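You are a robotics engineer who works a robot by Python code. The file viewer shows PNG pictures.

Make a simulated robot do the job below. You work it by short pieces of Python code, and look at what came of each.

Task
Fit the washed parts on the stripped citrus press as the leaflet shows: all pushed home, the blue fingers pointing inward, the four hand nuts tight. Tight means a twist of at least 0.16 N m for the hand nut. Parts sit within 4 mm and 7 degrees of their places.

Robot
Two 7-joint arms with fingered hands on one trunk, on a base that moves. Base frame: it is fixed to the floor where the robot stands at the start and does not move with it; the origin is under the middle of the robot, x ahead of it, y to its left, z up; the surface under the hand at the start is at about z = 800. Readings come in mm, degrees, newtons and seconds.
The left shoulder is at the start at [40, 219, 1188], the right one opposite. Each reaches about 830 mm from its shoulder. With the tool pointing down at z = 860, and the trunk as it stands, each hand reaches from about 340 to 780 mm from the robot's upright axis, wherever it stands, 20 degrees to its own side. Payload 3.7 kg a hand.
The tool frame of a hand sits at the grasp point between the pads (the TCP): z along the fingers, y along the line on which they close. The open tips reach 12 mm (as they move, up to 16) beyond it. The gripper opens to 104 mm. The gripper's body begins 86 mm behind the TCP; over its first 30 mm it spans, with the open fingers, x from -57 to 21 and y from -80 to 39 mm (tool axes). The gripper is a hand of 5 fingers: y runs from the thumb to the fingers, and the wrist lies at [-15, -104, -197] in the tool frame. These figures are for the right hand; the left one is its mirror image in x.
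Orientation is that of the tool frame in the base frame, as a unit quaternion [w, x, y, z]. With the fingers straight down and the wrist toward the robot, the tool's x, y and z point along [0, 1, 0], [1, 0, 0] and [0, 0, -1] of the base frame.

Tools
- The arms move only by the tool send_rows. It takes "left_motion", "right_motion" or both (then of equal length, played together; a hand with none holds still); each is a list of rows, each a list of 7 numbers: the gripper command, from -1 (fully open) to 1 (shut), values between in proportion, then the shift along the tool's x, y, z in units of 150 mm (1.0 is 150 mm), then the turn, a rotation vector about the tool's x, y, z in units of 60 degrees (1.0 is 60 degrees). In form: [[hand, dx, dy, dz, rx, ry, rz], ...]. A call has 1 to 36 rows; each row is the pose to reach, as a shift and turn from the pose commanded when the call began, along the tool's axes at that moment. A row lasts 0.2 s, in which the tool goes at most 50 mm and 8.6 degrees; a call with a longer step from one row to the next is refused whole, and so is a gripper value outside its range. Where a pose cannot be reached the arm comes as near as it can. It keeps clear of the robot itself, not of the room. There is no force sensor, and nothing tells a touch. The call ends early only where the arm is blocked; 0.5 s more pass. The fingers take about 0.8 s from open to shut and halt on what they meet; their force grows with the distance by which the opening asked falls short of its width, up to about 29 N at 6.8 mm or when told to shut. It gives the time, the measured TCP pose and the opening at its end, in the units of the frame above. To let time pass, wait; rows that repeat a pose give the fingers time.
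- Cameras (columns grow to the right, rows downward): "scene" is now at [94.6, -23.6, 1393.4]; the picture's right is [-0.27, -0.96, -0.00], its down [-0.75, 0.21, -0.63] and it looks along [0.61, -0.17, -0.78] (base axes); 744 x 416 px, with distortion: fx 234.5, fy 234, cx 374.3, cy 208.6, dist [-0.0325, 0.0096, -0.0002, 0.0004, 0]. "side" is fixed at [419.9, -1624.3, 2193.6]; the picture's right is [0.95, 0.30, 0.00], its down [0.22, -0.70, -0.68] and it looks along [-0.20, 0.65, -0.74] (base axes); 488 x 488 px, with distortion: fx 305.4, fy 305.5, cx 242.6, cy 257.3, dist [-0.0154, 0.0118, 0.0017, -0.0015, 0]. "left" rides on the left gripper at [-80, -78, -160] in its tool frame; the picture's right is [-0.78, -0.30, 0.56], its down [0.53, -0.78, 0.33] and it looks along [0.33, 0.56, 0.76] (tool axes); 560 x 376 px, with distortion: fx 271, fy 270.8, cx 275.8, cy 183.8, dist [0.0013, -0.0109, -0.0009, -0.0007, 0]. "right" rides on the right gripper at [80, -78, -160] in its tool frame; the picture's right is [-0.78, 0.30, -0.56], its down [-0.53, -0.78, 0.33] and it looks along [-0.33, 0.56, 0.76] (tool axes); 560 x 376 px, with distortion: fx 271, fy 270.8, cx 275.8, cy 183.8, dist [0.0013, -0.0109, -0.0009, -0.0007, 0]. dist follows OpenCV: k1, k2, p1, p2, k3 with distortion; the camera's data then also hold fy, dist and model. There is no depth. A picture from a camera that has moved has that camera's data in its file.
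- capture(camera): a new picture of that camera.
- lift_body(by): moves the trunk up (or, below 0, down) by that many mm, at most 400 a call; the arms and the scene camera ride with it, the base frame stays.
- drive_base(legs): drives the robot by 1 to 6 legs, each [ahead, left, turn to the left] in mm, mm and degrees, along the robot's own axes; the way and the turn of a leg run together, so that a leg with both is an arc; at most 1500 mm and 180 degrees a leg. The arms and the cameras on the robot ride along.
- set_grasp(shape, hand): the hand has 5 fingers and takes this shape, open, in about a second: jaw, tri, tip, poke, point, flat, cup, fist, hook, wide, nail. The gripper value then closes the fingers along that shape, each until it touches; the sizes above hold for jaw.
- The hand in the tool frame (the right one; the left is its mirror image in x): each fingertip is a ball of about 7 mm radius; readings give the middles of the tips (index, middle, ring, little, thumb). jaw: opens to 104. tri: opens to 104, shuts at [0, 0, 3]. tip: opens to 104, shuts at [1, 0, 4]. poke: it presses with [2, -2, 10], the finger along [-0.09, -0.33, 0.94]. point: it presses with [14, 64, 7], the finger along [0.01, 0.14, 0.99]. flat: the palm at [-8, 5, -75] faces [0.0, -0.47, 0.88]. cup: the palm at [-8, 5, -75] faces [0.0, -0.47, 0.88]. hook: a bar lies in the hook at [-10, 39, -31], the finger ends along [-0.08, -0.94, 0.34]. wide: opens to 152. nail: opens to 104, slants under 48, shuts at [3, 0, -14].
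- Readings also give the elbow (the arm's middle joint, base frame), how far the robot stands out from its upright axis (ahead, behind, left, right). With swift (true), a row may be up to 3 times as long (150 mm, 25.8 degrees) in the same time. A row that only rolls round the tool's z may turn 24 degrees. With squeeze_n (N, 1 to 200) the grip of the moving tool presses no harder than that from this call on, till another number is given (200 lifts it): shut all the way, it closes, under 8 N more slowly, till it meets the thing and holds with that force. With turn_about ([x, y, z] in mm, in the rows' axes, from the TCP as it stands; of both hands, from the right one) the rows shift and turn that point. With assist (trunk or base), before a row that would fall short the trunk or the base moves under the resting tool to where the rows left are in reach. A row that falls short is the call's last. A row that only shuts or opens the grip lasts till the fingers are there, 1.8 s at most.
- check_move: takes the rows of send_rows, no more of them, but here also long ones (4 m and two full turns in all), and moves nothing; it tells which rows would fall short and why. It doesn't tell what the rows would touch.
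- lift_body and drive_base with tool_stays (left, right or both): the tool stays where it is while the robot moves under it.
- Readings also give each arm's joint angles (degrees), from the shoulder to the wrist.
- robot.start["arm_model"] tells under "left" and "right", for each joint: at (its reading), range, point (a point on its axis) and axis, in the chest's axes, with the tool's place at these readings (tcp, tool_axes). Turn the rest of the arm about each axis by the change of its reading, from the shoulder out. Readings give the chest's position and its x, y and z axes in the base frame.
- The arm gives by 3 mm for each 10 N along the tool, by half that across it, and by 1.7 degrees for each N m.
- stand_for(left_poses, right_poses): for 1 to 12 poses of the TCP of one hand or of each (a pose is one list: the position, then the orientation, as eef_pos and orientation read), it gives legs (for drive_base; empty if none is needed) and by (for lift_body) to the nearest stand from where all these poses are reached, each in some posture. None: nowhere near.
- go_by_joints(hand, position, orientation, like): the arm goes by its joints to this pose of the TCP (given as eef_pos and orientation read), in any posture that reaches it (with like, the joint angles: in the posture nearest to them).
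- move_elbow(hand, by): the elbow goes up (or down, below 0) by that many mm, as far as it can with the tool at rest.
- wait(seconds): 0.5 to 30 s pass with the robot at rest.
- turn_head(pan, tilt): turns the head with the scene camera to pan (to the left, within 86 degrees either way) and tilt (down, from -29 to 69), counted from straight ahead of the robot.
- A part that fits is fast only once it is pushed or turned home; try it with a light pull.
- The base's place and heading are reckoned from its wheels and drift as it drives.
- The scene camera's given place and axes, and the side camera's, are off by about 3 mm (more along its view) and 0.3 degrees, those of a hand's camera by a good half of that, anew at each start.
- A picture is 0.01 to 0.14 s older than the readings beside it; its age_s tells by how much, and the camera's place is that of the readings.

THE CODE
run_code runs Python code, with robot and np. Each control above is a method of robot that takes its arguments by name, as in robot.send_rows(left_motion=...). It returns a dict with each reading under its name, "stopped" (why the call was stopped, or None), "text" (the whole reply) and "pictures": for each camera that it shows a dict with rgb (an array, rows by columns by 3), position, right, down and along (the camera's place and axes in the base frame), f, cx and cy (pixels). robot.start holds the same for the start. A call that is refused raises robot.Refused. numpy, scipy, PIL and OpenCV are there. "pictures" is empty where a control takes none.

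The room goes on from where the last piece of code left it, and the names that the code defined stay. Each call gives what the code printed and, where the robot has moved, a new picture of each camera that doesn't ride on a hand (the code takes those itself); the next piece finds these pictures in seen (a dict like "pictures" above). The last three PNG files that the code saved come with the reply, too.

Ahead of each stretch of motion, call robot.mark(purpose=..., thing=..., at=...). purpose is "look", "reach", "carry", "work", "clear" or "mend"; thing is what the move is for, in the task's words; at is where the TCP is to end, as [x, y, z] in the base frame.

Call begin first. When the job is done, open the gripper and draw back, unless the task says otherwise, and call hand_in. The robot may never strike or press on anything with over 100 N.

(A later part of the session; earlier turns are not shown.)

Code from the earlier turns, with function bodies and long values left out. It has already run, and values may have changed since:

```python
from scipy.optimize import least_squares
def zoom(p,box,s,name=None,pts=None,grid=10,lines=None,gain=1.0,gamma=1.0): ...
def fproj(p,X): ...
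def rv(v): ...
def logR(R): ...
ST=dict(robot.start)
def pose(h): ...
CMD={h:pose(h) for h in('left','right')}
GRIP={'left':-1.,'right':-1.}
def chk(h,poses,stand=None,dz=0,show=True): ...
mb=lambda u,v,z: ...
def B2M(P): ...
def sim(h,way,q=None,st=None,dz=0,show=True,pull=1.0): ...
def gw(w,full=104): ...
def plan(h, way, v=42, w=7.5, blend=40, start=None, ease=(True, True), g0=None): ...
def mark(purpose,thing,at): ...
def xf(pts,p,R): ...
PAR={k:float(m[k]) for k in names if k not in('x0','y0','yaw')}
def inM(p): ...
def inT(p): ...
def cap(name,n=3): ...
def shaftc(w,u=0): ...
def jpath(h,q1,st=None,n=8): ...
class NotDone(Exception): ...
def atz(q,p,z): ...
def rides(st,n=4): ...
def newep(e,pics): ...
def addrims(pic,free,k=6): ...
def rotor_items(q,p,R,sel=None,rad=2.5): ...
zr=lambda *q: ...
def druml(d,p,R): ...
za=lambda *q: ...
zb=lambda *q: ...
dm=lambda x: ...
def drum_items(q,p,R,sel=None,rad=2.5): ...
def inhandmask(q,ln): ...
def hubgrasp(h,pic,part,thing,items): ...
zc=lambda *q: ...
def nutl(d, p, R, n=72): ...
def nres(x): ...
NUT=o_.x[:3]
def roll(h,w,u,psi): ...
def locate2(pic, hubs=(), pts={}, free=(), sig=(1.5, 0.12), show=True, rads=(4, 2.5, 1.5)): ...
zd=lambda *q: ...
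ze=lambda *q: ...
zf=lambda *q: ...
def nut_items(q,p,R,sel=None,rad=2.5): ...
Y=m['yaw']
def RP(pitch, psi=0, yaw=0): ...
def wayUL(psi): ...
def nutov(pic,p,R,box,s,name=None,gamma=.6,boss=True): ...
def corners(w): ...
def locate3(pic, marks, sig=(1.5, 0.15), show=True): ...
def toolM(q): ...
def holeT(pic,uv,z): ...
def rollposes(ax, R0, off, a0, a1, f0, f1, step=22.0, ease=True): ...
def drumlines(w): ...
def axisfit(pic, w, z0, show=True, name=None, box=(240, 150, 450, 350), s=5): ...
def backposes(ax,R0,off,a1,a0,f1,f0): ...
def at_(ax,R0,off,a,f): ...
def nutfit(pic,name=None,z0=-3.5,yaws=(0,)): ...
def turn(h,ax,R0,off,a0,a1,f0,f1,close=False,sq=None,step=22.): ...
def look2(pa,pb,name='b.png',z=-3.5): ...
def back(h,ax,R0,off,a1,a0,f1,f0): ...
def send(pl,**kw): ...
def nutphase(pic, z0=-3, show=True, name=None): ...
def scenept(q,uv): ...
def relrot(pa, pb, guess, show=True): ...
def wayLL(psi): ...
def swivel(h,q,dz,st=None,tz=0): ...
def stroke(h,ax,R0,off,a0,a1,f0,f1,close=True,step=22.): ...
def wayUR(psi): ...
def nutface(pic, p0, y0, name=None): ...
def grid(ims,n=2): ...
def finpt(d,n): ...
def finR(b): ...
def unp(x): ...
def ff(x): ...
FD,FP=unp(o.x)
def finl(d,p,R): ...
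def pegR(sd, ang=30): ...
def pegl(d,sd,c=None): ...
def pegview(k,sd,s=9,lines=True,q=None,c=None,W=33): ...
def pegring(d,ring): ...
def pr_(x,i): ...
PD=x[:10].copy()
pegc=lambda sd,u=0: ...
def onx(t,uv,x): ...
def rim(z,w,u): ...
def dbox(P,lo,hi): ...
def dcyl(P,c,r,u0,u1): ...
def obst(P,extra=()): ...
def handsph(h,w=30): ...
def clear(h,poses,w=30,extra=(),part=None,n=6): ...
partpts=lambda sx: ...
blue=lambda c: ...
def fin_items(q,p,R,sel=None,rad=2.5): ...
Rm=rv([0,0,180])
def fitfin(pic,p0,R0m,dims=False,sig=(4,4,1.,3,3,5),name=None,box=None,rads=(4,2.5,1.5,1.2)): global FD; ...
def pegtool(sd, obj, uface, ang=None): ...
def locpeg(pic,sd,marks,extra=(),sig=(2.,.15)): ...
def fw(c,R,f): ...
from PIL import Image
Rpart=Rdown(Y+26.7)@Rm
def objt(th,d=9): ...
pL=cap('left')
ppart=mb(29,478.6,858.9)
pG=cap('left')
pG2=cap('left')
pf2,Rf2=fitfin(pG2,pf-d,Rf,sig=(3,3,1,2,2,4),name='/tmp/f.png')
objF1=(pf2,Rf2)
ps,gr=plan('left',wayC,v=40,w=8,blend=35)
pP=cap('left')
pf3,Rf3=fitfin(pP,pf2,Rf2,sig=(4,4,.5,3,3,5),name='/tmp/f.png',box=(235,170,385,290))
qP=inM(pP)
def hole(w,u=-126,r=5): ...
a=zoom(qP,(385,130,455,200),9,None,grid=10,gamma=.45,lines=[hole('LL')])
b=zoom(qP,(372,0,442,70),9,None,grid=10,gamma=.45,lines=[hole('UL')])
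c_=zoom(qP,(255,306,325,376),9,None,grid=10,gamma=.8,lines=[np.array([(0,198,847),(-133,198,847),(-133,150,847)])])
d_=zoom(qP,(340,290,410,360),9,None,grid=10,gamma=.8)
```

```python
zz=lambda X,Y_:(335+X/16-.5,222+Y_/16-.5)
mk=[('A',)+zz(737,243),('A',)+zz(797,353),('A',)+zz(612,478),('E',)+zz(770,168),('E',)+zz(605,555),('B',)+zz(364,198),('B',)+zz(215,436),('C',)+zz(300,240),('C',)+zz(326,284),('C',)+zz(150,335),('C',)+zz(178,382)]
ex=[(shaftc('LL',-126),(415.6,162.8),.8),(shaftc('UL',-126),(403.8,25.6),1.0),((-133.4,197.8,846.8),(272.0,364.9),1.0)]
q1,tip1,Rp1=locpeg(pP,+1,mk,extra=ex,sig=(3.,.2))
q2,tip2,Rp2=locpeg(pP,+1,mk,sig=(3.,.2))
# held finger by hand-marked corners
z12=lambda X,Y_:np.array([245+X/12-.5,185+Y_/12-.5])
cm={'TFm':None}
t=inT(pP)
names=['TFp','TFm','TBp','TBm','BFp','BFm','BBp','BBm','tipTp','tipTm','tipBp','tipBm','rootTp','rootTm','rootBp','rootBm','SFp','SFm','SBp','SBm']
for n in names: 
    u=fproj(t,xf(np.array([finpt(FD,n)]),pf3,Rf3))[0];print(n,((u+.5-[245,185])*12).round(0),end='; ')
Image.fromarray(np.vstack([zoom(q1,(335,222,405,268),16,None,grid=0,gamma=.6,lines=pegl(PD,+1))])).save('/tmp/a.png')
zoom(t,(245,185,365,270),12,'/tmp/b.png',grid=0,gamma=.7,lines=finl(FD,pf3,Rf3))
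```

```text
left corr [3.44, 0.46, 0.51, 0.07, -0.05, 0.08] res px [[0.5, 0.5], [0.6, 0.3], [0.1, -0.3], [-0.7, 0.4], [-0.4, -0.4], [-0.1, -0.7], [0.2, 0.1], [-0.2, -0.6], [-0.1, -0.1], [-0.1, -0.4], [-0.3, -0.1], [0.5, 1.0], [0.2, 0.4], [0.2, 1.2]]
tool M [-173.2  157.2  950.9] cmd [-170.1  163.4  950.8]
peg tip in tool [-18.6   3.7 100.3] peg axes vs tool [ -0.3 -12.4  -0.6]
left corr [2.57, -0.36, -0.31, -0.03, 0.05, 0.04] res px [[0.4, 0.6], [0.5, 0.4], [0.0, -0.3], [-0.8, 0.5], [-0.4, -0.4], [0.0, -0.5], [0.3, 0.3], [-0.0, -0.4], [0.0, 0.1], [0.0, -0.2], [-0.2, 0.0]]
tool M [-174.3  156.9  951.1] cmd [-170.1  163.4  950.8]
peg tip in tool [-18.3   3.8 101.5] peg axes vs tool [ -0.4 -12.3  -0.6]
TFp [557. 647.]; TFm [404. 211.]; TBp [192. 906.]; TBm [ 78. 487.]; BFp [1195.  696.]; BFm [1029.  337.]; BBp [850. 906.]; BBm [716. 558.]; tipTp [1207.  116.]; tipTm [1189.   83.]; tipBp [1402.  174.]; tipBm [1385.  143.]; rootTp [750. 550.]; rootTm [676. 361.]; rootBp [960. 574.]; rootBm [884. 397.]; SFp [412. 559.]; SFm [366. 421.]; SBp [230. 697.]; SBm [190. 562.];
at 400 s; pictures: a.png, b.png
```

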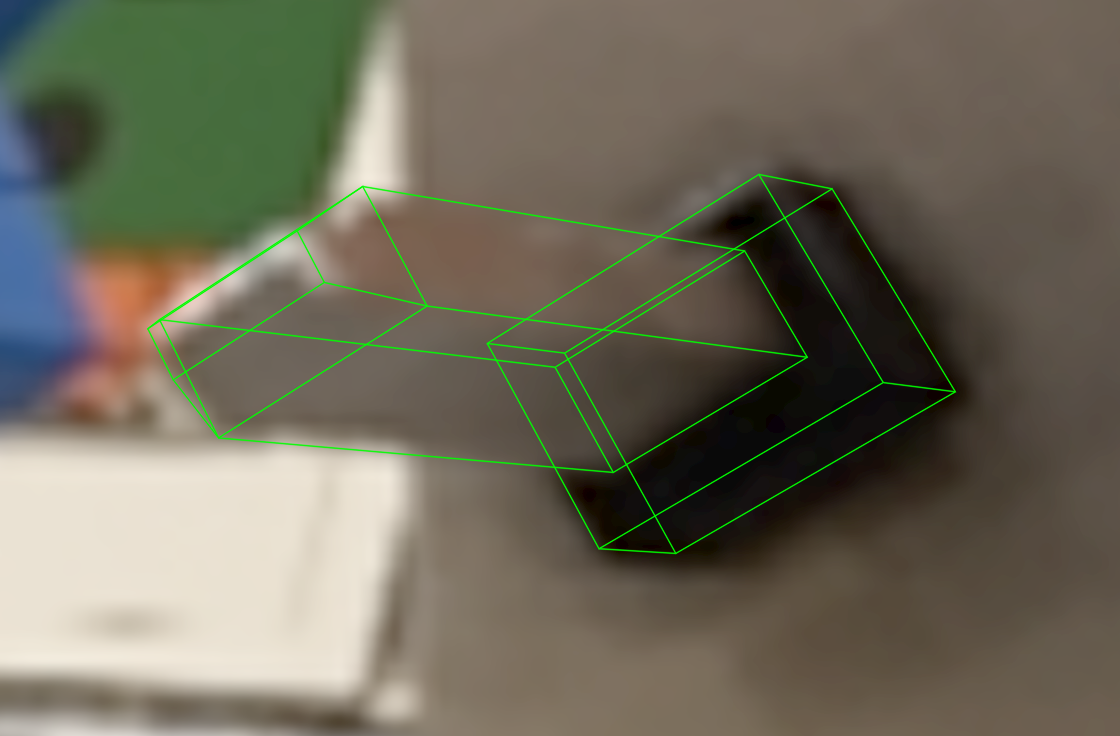

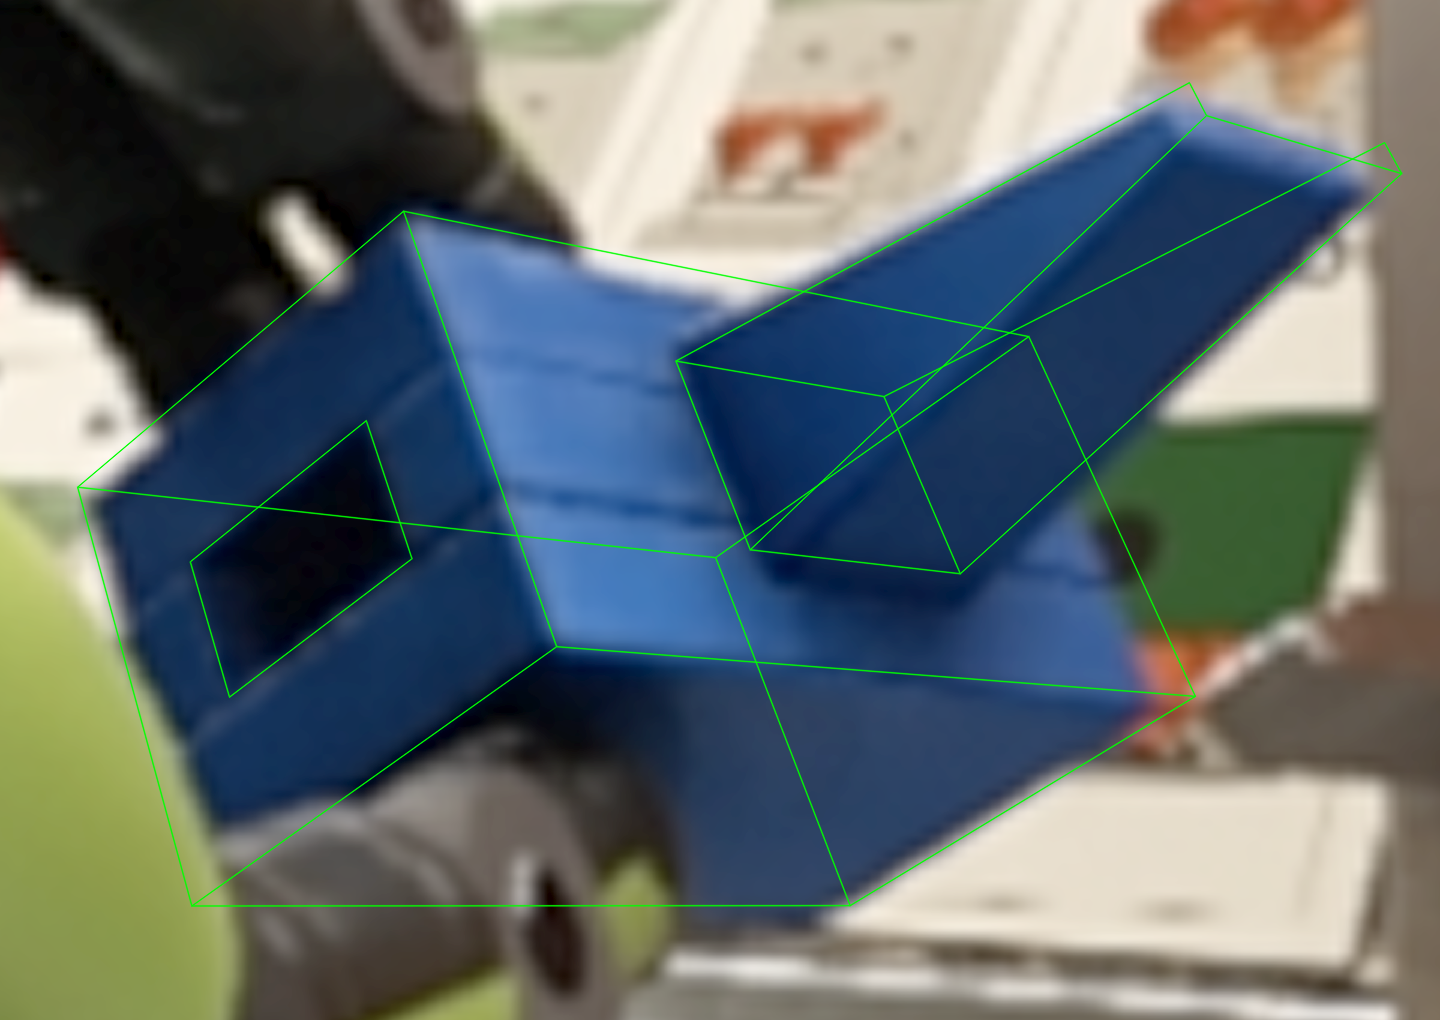

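```python
def px(o,s): return lambda X,Y_:(o[0]+X/s-.5,o[1]+Y_/s-.5)
f8=px((225,170),8);fL=px((280,150),8);f12=px((245,185),12)
MK={'pL':dict(TFm=fL(365,250),TFp=fL(437,385),TBm=fL(188,372),TBp=fL(247,510),BFp=fL(613,562),BBp=fL(443,665),rootTp=fL(497,425),tipBp=fL(745,312),tipTm=fL(683,232)),
 'pG':dict(TFm=f8(425,238),TFp=f8(515,515),TBm=f8(207,420),TBp=f8(290,683),BFp=f8(917,562),BBp=f8(705,700),rootTp=f8(665,468),rootBp=f8(783,498),tipTm=f8(915,152),tipBp=f8(1050,217),SFm=f8(392,372),SFp=f8(417,455),SBp=f8(302,545),SBm=f8(280,470)),
 'pG2':dict(TFm=f8(437,262),TFp=f8(530,545),TBm=f8(218,448),BFp=f8(937,588),BBp=f8(717,730),rootTp=f8(678,508),rootBp=f8(800,525),tipTm=f8(935,175),tipBp=f8(1075,242),SFm=f8(403,400),SFp=f8(432,485),SBp=f8(315,578),SBm=f8(290,500)),
 'pP':dict(TFm=f12(402,213),TFp=f12(550,655),TBm=f12(90,495),BFp=f12(1152,705),BBp=f12(817,925),rootTp=f12(775,578),rootBp=f12(965,600),rootTm=f12(675,345),tipTm=f12(1165,95),tipBp=f12(1370,195),SFm=f12(362,423),SFp=f12(412,560),SBp=f12(238,695),SBm=f12(195,562))}
PI={'pL':pL,'pG':pG,'pG2':pG2,'pP':pP}
x0={k:(PI[k]['tool'][1].T@(ppart-PI[k]['tool'][0]),PI[k]['tool'][1].T@Rpart) for k in('pL','pG','pG2')};x0['pP']=(pf2,x0['pG2'][1])
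def unp_(x):
    d=FD+x[:10];P={k:(x0[k][0]+x[10+6*i:13+6*i],rv(x[13+6*i:16+6*i])@x0[k][1]) for i,k in enumerate(MK)};return d,P
def res_(x,show=False):
    d,P=unp_(x);r=[x[:10]/np.array([.6,.6,2,.3,.3,2,1.5,1,2,2])]
    for i,k in enumerate(MK):
        t=inT(PI[k]);X=xf(np.array([finpt(d,n) for n in MK[k]]),*P[k]);e=fproj(t,X)-np.array(list(MK[k].values()));r.append(e.ravel()/.6)
        if show: print(k,dict(zip(MK[k],e.round(1).tolist())))
        if k!='pP':
            tp,tR=PI[k]['tool'];bz=(tp+tR@(P[k][0]+P[k][1][:,2]*d[2]))[2];r.append([(bz-798.4)/1.2]);r.append((tR@P[k][1][:,2])[:2]*57.3/(.4 if k!='pG2' else 1.))
            if show: print('   bottom z',bz.round(1))
    r.append((P['pP'][0]-P['pG2'][0])/.7);r.append(np.degrees(logR(P['pG2'][1].T@P['pP'][1]))/1.5)
    return np.concatenate(r)
s=least_squares(res_,np.zeros(34),loss='soft_l1');res_(s.x,True);d,P=unp_(s.x);print('dims',d.round(1))
for k in P: print(k,P[k][0].round(1),np.degrees(logR(P[k][1]@Rm.T)).round(1),'back',(P[k][0]+P[k][1][:,2]*d[2]).round(1))
pH,RH=P['pP'];FDm=d
zoom(inT(pP),(245,185,365,270),12,'/tmp/b.png',grid=0,gamma=.7,lines=finl(d,pH,RH))
back_=pH+RH[:,2]*d[2]
for tip,Rp in((tip1,Rp1),(tip2,Rp2)): print('tip - back end in peg axes',(Rp.T@(tip-back_)).round(1),'part vs peg',np.degrees(logR(Rp.T@RH)).round(1))
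```

```text
pL {'TFm': [-0.1, -0.2], 'TFp': [-0.1, -0.2], 'TBm': [0.2, -0.2], 'TBp': [0.1, -0.1], 'BFp': [0.5, -0.0], 'BBp': [0.1, 0.5], 'rootTp': [-0.6, 0.1], 'tipBp': [-0.1, 0.0], 'tipTm': [0.0, 0.2]}
   bottom z 798.4
pG {'TFm': [-1.2, -0.3], 'TFp': [-0.0, -0.7], 'TBm': [0.3, -0.0], 'TBp': [-0.7, 0.4], 'BFp': [-0.1, -0.3], 'BBp': [-0.9, 0.5], 'rootTp': [-0.7, 0.9], 'rootBp': [0.2, -0.5], 'tipTm': [0.2, -0.1], 'tipBp': [-0.0, 0.3], 'SFm': [0.2, 0.0], 'SFp': [0.6, 0.0], 'SBp': [0.6, 0.4], 'SBm': [0.3, -0.4]}
   bottom z 798.4
pG2 {'TFm': [-1.3, 0.0], 'TFp': [-0.2, -0.2], 'TBm': [-0.1, -0.0], 'BFp': [-0.0, -0.1], 'BBp': [-0.3, 0.3], 'rootTp': [-0.3, -0.3], 'rootBp': [0.4, -0.3], 'tipTm': [0.4, 0.1], 'tipBp': [-0.2, 0.3], 'SFm': [0.2, 0.2], 'SFp': [0.2, 0.2], 'SBp': [0.3, 0.3], 'SBm': [0.2, -0.4]}
   bottom z 798.5
pP {'TFm': [-0.1, 0.3], 'TFp': [0.4, -1.1], 'TBm': [-0.6, -0.2], 'BFp': [0.5, -0.0], 'BBp': [0.4, -0.6], 'rootTp': [-0.3, 0.4], 'rootBp': [-0.4, 0.6], 'rootTm': [0.0, 0.1], 'tipTm': [0.4, -0.1], 'tipBp': [-0.1, 0.0], 'SFm': [0.4, 0.2], 'SFp': [-0.1, -0.5], 'SBp': [-0.3, -0.1], 'SBm': [0.1, 0.4]}
dims [15.7 14.  58.8  8.2  4.3 52.5  8.3  1.6 21.7 40.5]
pL [ -7.6  66.2 105.3] [12.   0.6 -3.3] back [ -7.4  53.9 162.8]
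pG [ 4.9  6.1 -4.1] [  0.1 -13.1  -0. ] back [-8.4  6.  53.1]
pG2 [ 4.1  2.2 -5.5] [  0.1 -13.3  -0.1] back [-9.5  2.1 51.7]
pP [ 4.2  2.1 -5.4] [ -0.3 -12.9   0.3] back [-8.9  2.4 51.9]
tip - back end in peg axes [-0.9 -1.1 49.4] part vs peg [-0.1  0.5  0.9]
tip - back end in peg axes [-1.3 -1.1 50.5] part vs peg [-0.2  0.6  0.8]
at 400 s; pictures: b.png
```

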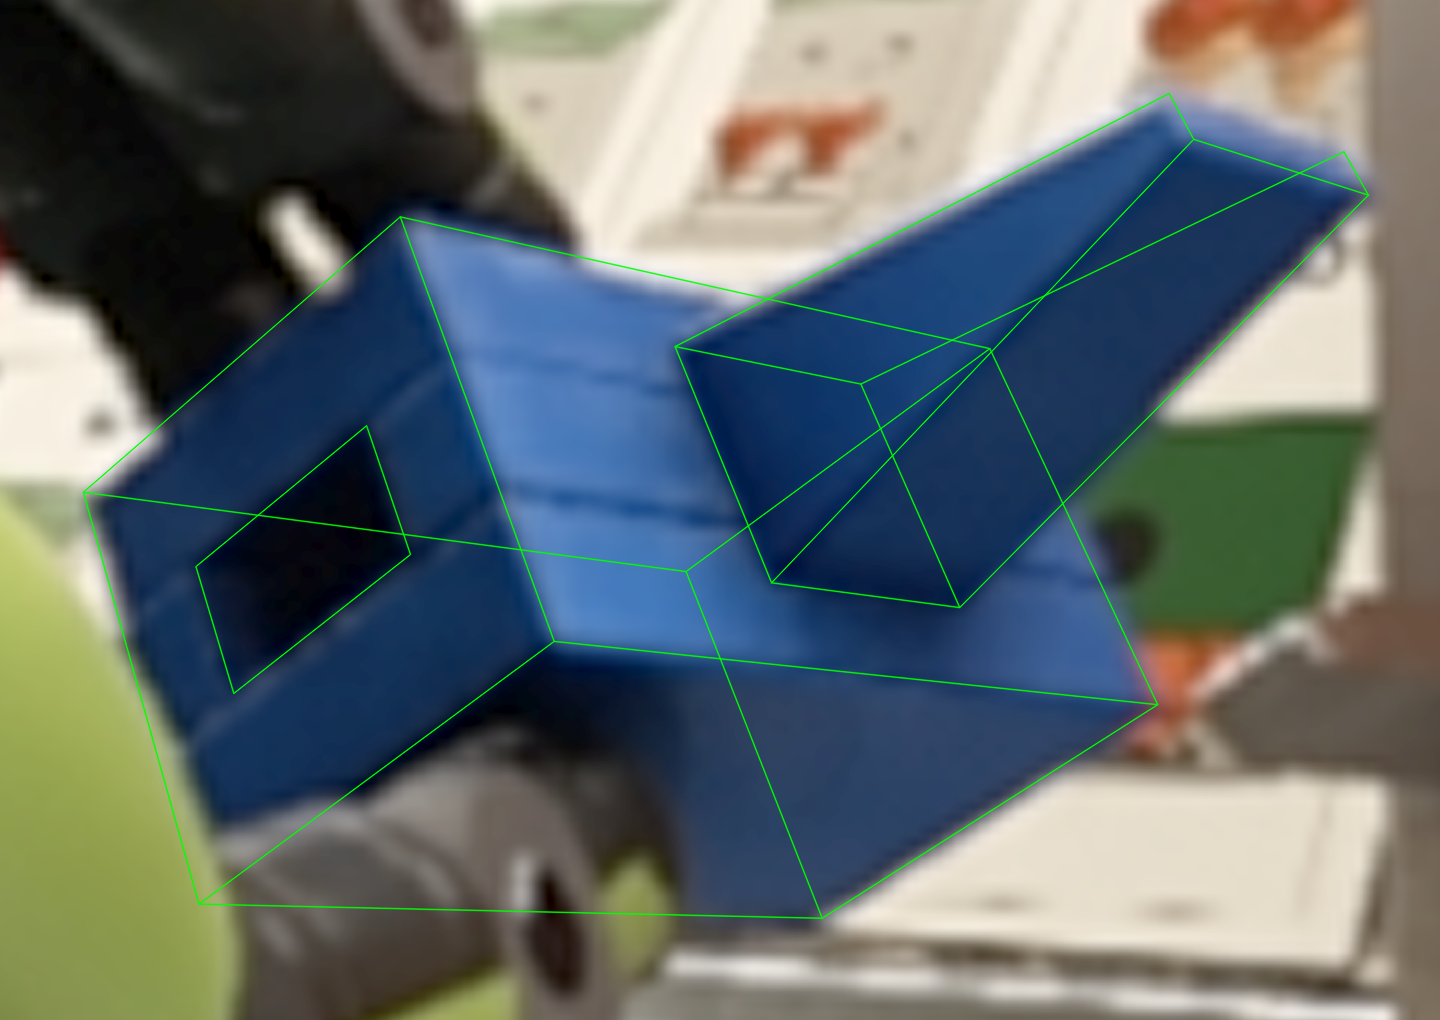

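```python
def res2(x,show=False,wtip=1):
    d,P=unp_(x);r=[res_(x,show)]
    W={k:(PI[k]['tool'][0]+PI[k]['tool'][1]@P[k][0],PI[k]['tool'][1]@P[k][1]) for k in('pL','pG','pG2')}
    r.append((W['pL'][0]-W['pG'][0])/.6);r.append(np.degrees(logR(W['pL'][1].T@W['pG'][1]))/.3)
    yc=(P['pG2'][0]+P['pG2'][1][:,2]*11)[1];r.append([(yc-0.8)/1.0*wtip])
    if show:
        for k in W: print(k,B2M(W[k][0]).round(1))
    return np.concatenate(r)
for wt in(0,1):
    s=least_squares(lambda x:res2(x,False,wt),np.zeros(34),loss='soft_l1');d,P=unp_(s.x);print('dims',d.round(1),'cost',s.cost)
    for k in('pL','pG','pG2'): print('  ',k,B2M(PI[k]['tool'][0]+PI[k]['tool'][1]@P[k][0]).round(1))
    pH,RH=P['pP'];back_=pH+RH[:,2]*d[2];print(pH.round(1),np.degrees(logR(RH@Rm.T)).round(1),'back',back_.round(1))
    for tip,Rp in((tip1,Rp1),(tip2,Rp2)): print('tip - back end in peg axes',(Rp.T@(tip-back_)).round(1),'part vs peg',np.degrees(logR(Rp.T@RH)).round(1))
for nm,(pp,RR) in (('auto grip',(pf2,Rf2)),('auto now',(pf3,Rf3))):
    print(nm,(Rp1.T@(tip1-(pp+RR[:,2]*60.5))).round(1))
```

```text
dims [15.7 13.9 58.9  8.1  4.3 52.3  8.3  1.6 21.6 40.4] cost 22.06056544579909
   pL [ 29.5 479.7 857.6]
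   pG [ 28.8 480.9 857.8]
   pG2 [ 30.5 480.1 857.6]
[ 4.   1.9 -5.8] [ -0.3 -12.8   0.2] back [-9.   2.2 51.6]
tip - back end in peg axes [-1.1 -1.2 49.7] part vs peg [-0.1  0.4  0.9]
tip - back end in peg axes [-1.5 -1.3 50.7] part vs peg [-0.2  0.4  0.8]
dims [15.7 13.9 58.9  8.1  4.3 52.3  8.3  1.6 21.6 40.4] cost 22.550333684147084
   pL [ 29.4 479.6 857.7]
   pG [ 28.8 480.7 857.9]
   pG2 [ 30.5 479.9 857.8]
[ 3.8  1.8 -6.1] [ -0.3 -12.7   0.2] back [-9.1  2.1 51.3]
tip - back end in peg axes [-1.3 -1.4 49.9] part vs peg [-0.   0.3  0.9]
tip - back end in peg axes [-1.7 -1.4 51. ] part vs peg [-0.1  0.4  0.8]
auto grip [-3.7 -2.7 51.7]
auto now [-5.3 -2.9 52. ]
at 400 s; pictures: none, as the robot has not moved
```

```python
c,R=CMD['left'];tp,tR=pP['tool']
ax=rv([0,0,Y])@np.array([1.,0,0])
RF1=R@Rp1@RH.T
dl=tR@Rp1@np.array([-1.8,-1.6,50.0])
cF1=c+dl+R@back_-RF1@back_      # command at which the back end meets the peg's tip
f1=lambda f:(cF1+ax*f,RF1)
print(B2M(cF1).round(1),np.degrees(logR(R.T@RF1)).round(2))
ppts=[pH+RH@np.array(x) for x in[(-15.7,-13.6,59),(-15.7,13.6,59),(15.7,13.6,59),(15.7,-13.6,59),(53,0,40),(53,0,20)]]
ps=[f1(f) for f in(-38,-21,-10,-4,1,5,8)]
off=mb(-3.1,-6.2,0)-mb(0,0,0)
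clear('left',[(p_+off,R_) for p_,R_ in ps+[f1(30),f1(60)]],27,part=ppts,n=7)
send({'left':(ps,[1.]*len(ps))})
pI=cap('left');print(ST['left_fingertips'])
print('dev in M',(rv([0,0,-Y])@(pose('left')[0]-CMD['left'][0])).round(1),'before',(rv([0,0,-Y])@(tp-c)).round(1))
zoom(inT(pI),(245,170,395,285),9,'/tmp/b.png',grid=0,gamma=.7,lines=finl(d,pH,RH))
```

```text
[-120.1  165.4  951.4] [ 0.2  0.3 -0.8]
    ('part', 'rotLL') 7 [-63.0, 159.0, 951.0]
    ('thumbMCP', 'tray') 10 [-63.0, 159.0, 951.0]
    ('part', 'body') 11 [-63.0, 159.0, 951.0]
    ('part', 'nutLL') 19 [-127.0, 159.0, 951.0]
    ('thumbIP', 'tray') 21 [-63.0, 159.0, 951.0]
    ('palm', 'tray') 25 [-63.0, 159.0, 951.0]
    ('wrist', 'counter') 30 [-161.0, 159.0, 951.0]
left t=402.2 p [ 472.3 -113.2  952.4] dev(tool) [-3.  -1.  -3.3] [-0.3 -0.5 -0. ] w 24.1 q [  14.   -1.  -50.   83. -106.  -79.  125.] elb [ 68.  -9. 884.] chest z 1190.9
[[-8.8, 20.0, 3.2], [9.2, 20.0, 3.9], [24.5, -4.1, -65.4], [36.8, -5.7, -70.9], [1.0, -17.0, 2.4]]
dev in M [-2.5 -3.6  1. ] before [-5.8 -4.4  0. ]
at 402 s; pictures: scene, side, b.png
```

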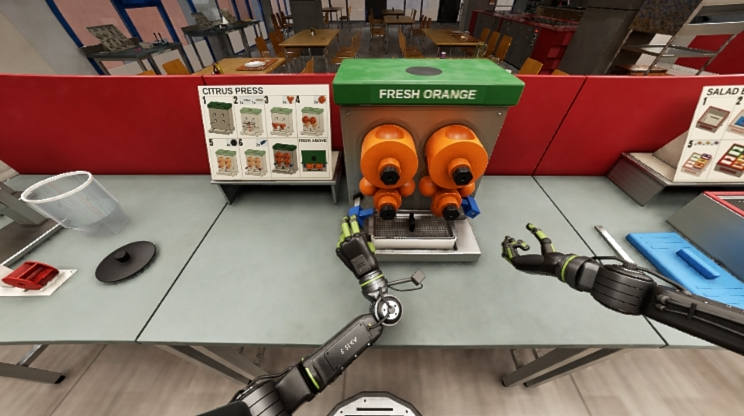

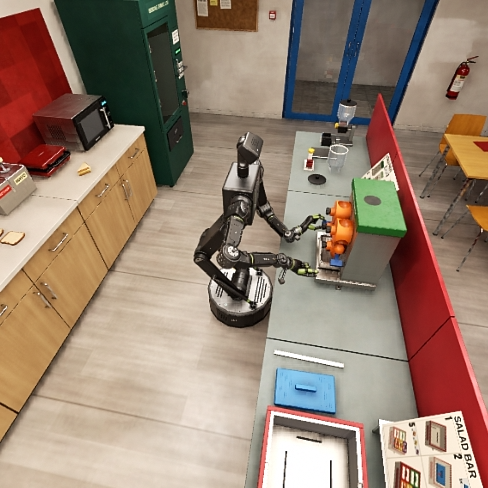

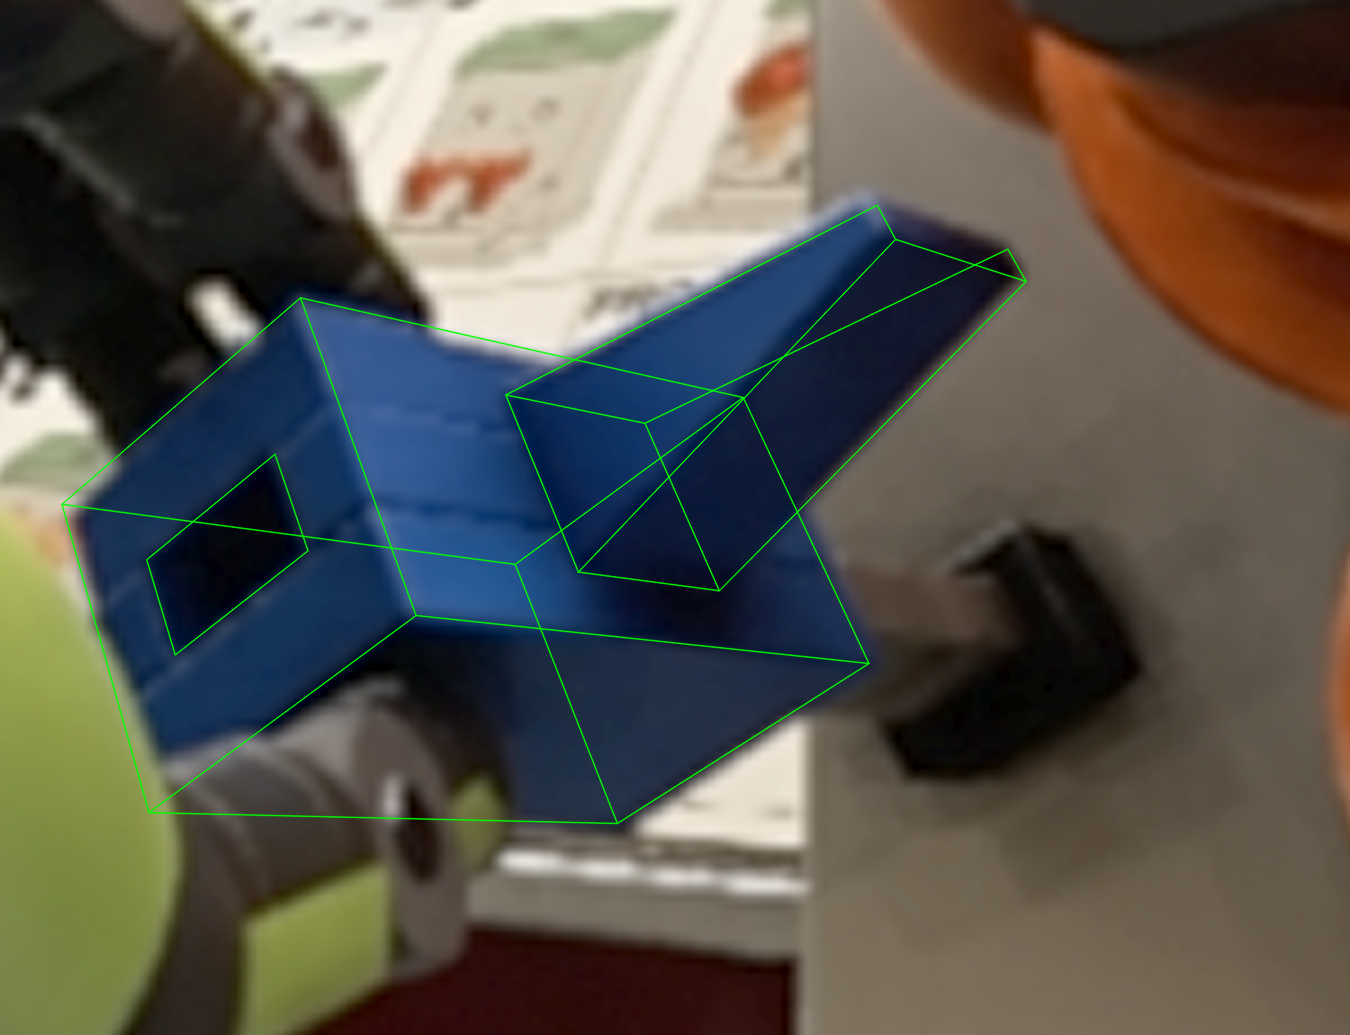

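```python
mark('work','left blue finger',f1(58)[0])
ps=[f1(f) for f in(16,27,38,47,53,57.5,61,61.5)]
send({'left':(ps,[1.]*len(ps))})
pJ=cap('left');print(ST['left_fingertips'])
print('dev in M',(rv([0,0,-Y])@(pose('left')[0]-CMD['left'][0])).round(1),'advance since pP',((pose('left')[0]-tp)@ax).round(1))
zoom(inT(pJ),(245,170,395,285),9,'/tmp/b.png',grid=0,gamma=.6,lines=finl(d,pH,RH))
zoom(inT(pJ),(245,170,395,285),9,'/tmp/a.png',grid=0,gamma=.6)
Image.fromarray(pJ['rgb']).resize((1120,752),Image.LANCZOS).save('/tmp/l.png')
```

```text
left t=403.9 p [ 520.  -108.7  953.3] dev(tool) [-3.  -0.8 -9. ] [-0.4 -0.7 -0. ] w 24.2 q [ 24.  -0. -54.  73. -97. -82. 128.] elb [122.  -5. 903.] chest z 1188.9
[[-7.6, 19.0, 3.1], [10.2, 19.3, 3.3], [24.5, -4.1, -65.4], [36.8, -5.7, -70.9], [-1.5, -17.4, 1.5]]
dev in M [-8.1 -4.6  1.9] advance since pP 109.2
at 404 s; pictures: scene, side, b.png, a.png, l.png
```

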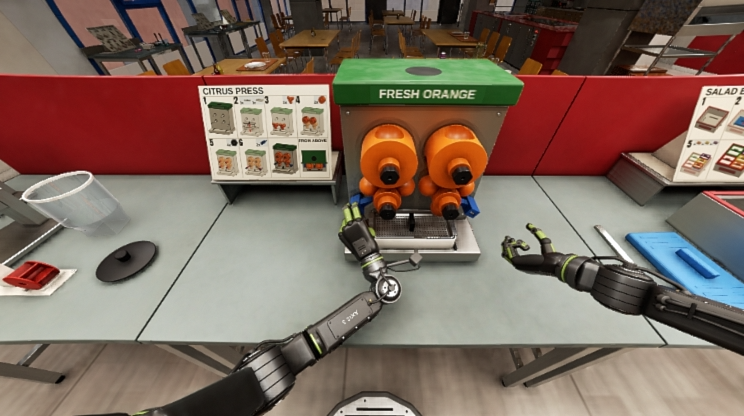

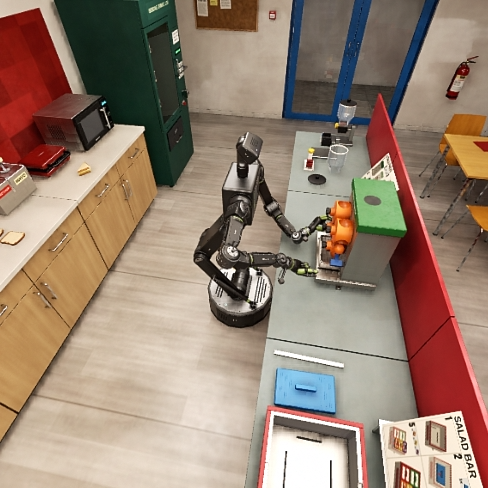

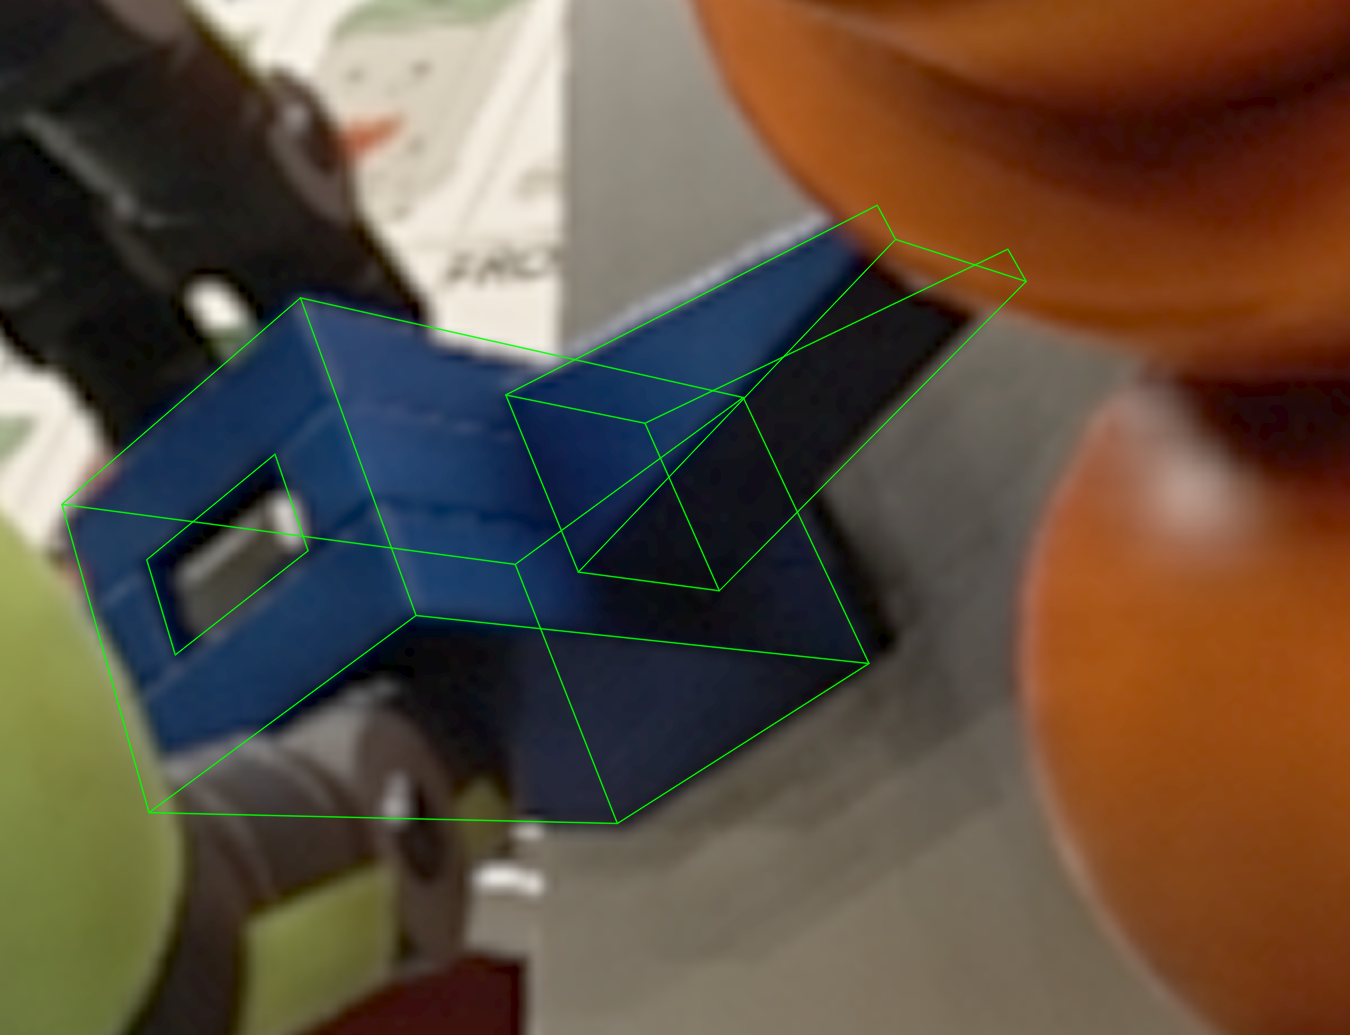

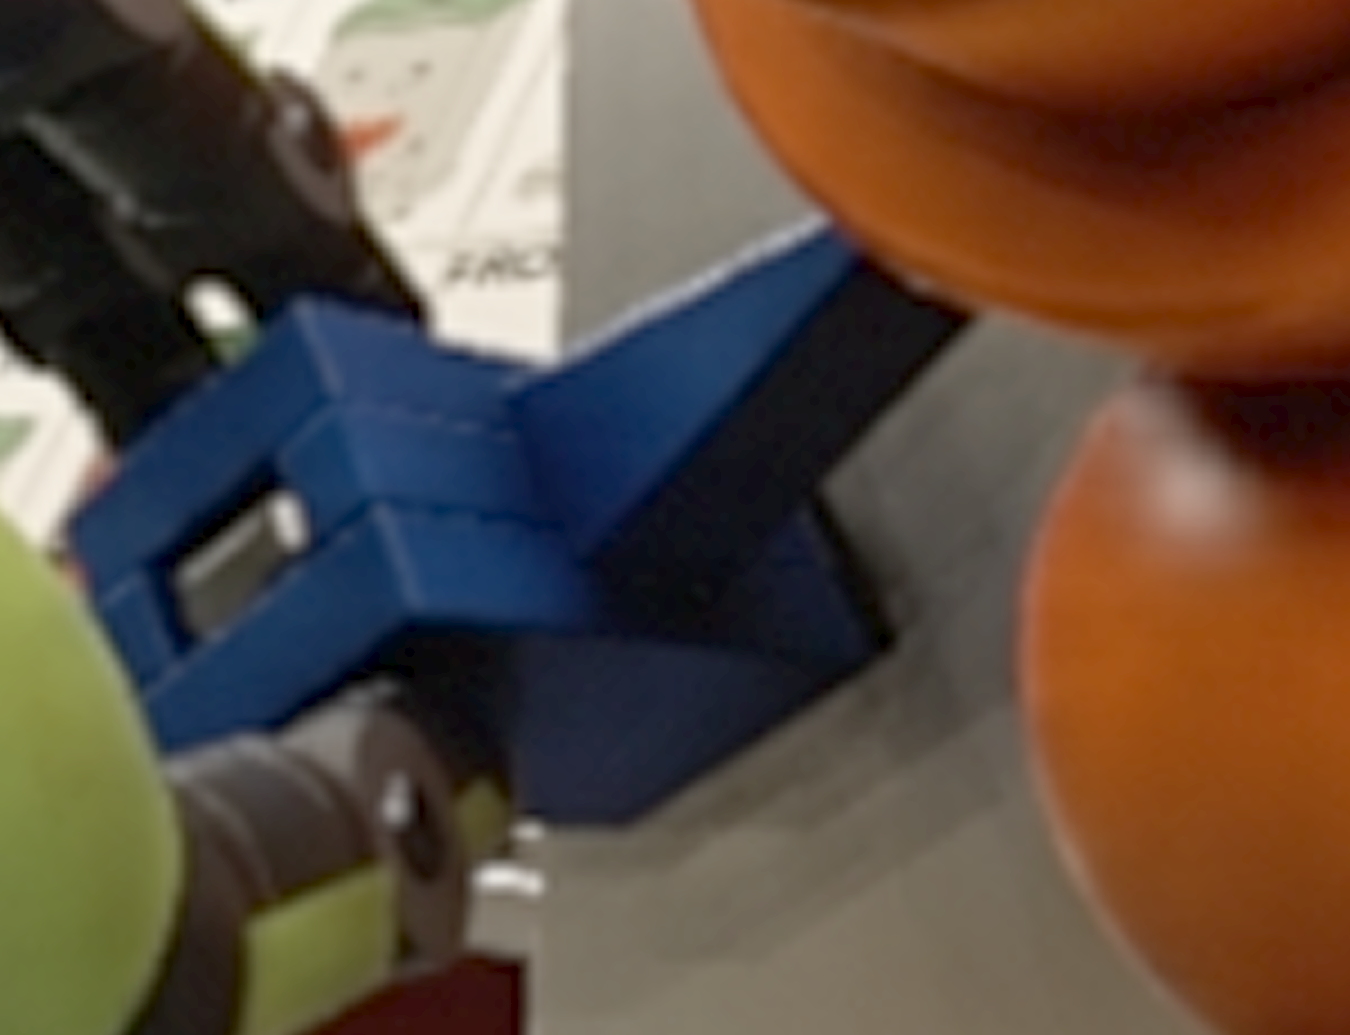

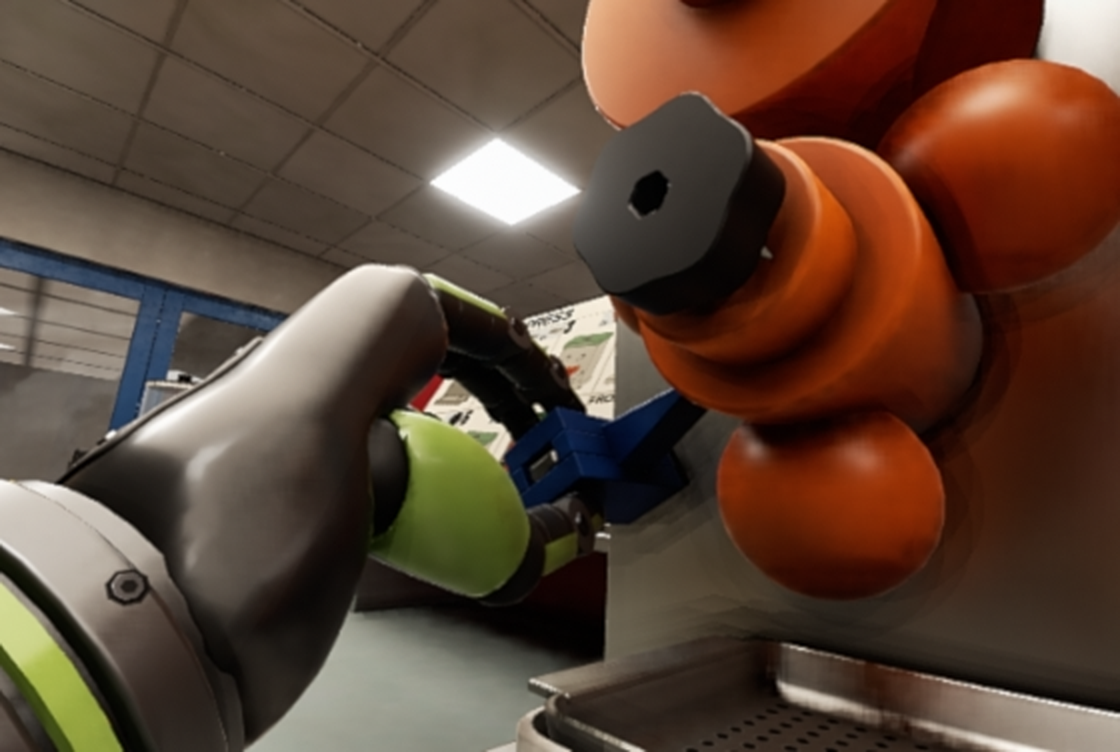

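```python
endL=(mb(-225,300,985),RF1)
wayL=[f1(30)+({'v':18},),f1(-45)+({'v':38},),endL+({'g':-1.0},)]
psL,grL=plan('left',wayL,v=42,w=8,blend=28,start=f1(57.5),g0=gw(40))
psL=[f1(59),f1(57.5),f1(57.5),f1(57.5)]+psL;grL=[1.0,gw(40),gw(40),gw(40)]+list(grL)
print(len(psL),np.round(grL,2))
for x,g in zip(psL,grL): print(B2M(x[0]).round(0),round((1-g)*52))
clear('left',[(p_+off,R_) for p_,R_ in psL[:10]],40,n=4)
sim('left',[w[:2] for w in wayL])
endR=(mb(-215,-320,965),CMD['right'][1])
psR,grR=plan('right',[endR+({'g':-1.0},)],v=20,w=8)
sim('right',[endR]);print(len(psR))
n0=len(psL)-len(psR);psR=[CMD['right']]*n0+psR;grR=[GRIP['right']]*n0+list(grR)
chk('left',psL);chk('right',psR)
```

```text
13 [ 1.   0.2  0.2  0.2  0.2  0.2  0.2  0.2 -0.1 -0.4 -0.7 -0.9 -1. ]
[-61. 165. 951.] 0
[-63. 165. 951.] 40
[-63. 165. 951.] 40
[-63. 165. 951.] 40
[-71. 165. 951.] 40
[-90. 165. 951.] 40
[-120.  165.  951.] 40
[-155.  169.  952.] 42
[-179.  196.  959.] 54
[-194.  230.  968.] 71
[-209.  264.  976.] 87
[-220.  288.  982.] 98
[-225.  300.  985.] 104
    ('thumbMCP', 'tray') 8 [-64.0, 159.0, 951.0]
    ('thumbIP', 'tray') 14 [-64.0, 159.0, 951.0]
    ('thumb', 'tray') 25 [-64.0, 159.0, 951.0]
    ('palm', 'tray') 26 [-64.0, 159.0, 951.0]
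   [ 496. -107.  951.] [ 21.   1. -55.  78. -97. -83. 126.] elb [102.   3. 898.] err 0.0 maxstep 5
   [ 422. -115.  951.] [  12.    5.  -59.   91. -102.  -87.  120.] elb [ 51.  16. 881.] err 0.0 maxstep 5
   [347.  11. 985.] [ -1.  28. -52. 119. -98. -84. 119.] elb [-32. 136. 903.] err 0.0 maxstep 5
   [ 428. -603.  965.] [ 59. 106. -93. 122. -11.   1. -56.] elb [   6. -753. 1222.] err 0.0 maxstep 9
6
every row is in reach
every row is in reach
at 404 s; pictures: scene, side
```

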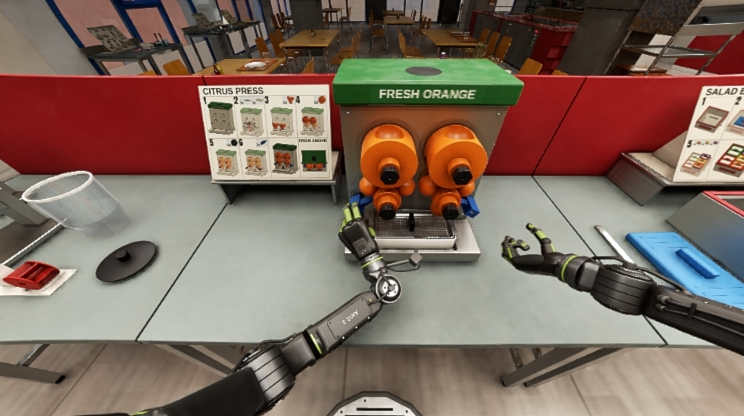

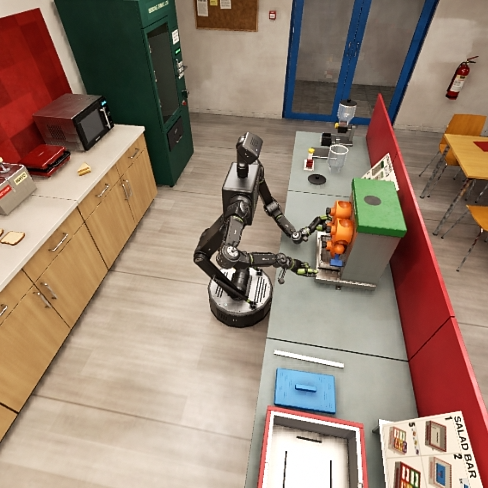

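```python
mark('clear','left blue finger',endL[0])
send({'left':([f1(59),f1(57.5),f1(57.5)],[1.0,gw(40),gw(40)])})
print(ST['left_fingertips'])
pK=cap('left')
zoom(inT(pK),(235,160,385,295),8,'/tmp/a.png',grid=0,gamma=.6)
```

```text
left t=405.1 p [ 521.2 -108.1  953.5] dev(tool) [-3.9 -0.3 -3.8] [-0.4 -0.6  0. ] w 39.4 q [ 24.  -0. -54.  73. -97. -82. 128.] elb [119.  -5. 906.] chest z 1189.4
[[-8.7, 27.2, 4.6], [8.8, 27.1, 4.2], [24.4, -7.2, -58.9], [35.9, -7.9, -64.7], [-0.1, -29.1, 3.6]]
at 405 s; pictures: scene, side, a.png
```

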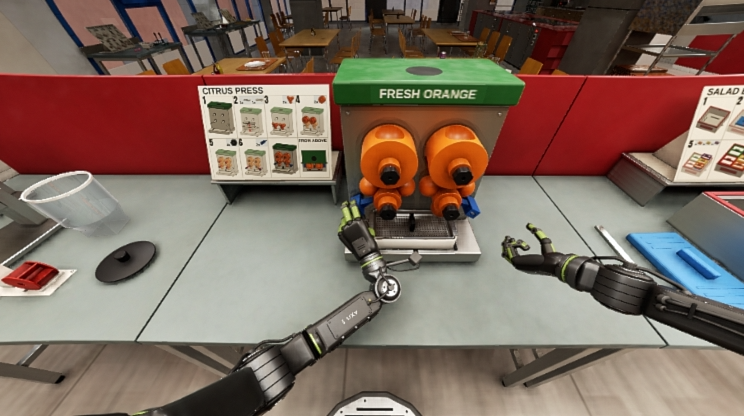

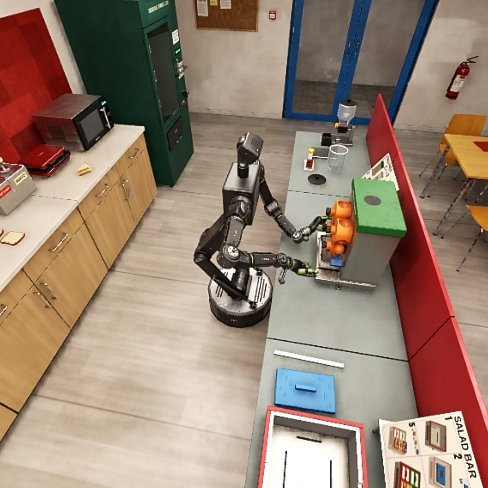

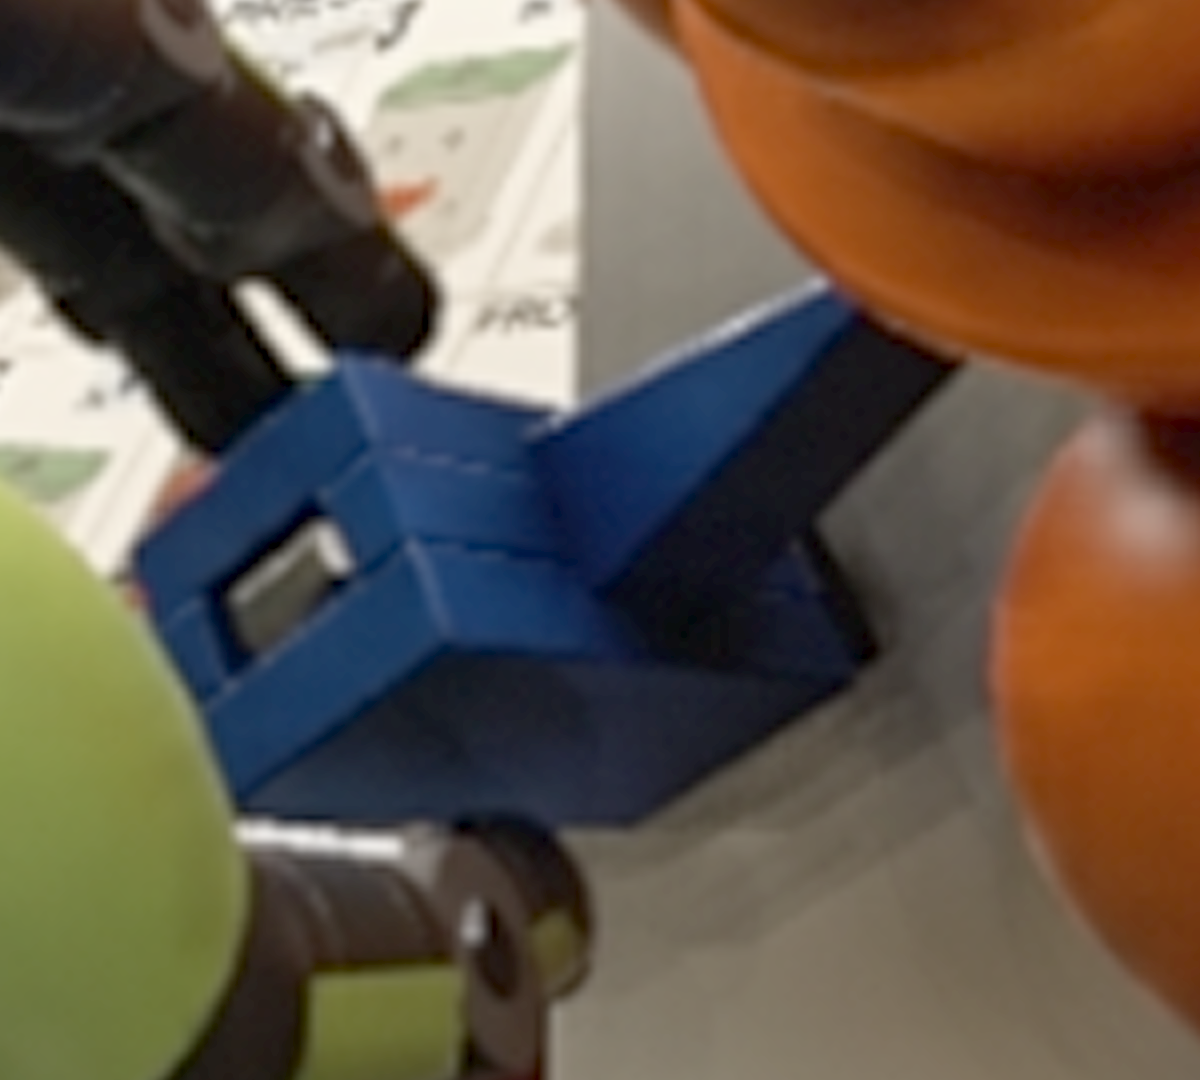

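```python
psL,grL=plan('left',wayL,v=42,w=8,blend=28)
endR=(mb(-195,-290,962),CMD['right'][1])
psR,grR=plan('right',[endR+({'g':-1.0},)],v=14,w=8)
n0=len(psL)-len(psR);print(len(psL),n0)
psR=[CMD['right']]*n0+psR;grR=[GRIP['right']]*n0+list(grR)
send({'left':(psL,grL),'right':(psR,grR)})
pS3=cap('scene',5);pL3=cap('left');pR3=cap('right');pD3=cap('side')
zoom(pS3,(325,100,505,275),7,'/tmp/a.png',grid=0,gamma=.8)
Image.fromarray(pL3['rgb']).resize((1400,940),Image.LANCZOS).save('/tmp/l.png')
Image.fromarray(pR3['rgb']).resize((1400,940),Image.LANCZOS).save('/tmp/r.png')
```

```text
9 3
left t=408.2 p [344.2   8.9 984.8] dev(tool) [-1.1 -1.3 -3.2] [-0.4 -0.6  0. ] w 99.8 q [  0.  30. -54. 119. -99. -87. 119.] elb [-25. 140. 909.] chest z 1190.8
right t=408.2 p [ 443.3 -570.8  960.2] dev(tool) [ 0.4  1.9 -1. ] [ 0.2  0.  -0. ] w 98.0 q [ 49. 101. -84. 124. -11.  -7. -55.] elb [  39. -753. 1218.] chest z 1190.8
at 408 s; pictures: scene, side, a.png, l.png, r.png
```

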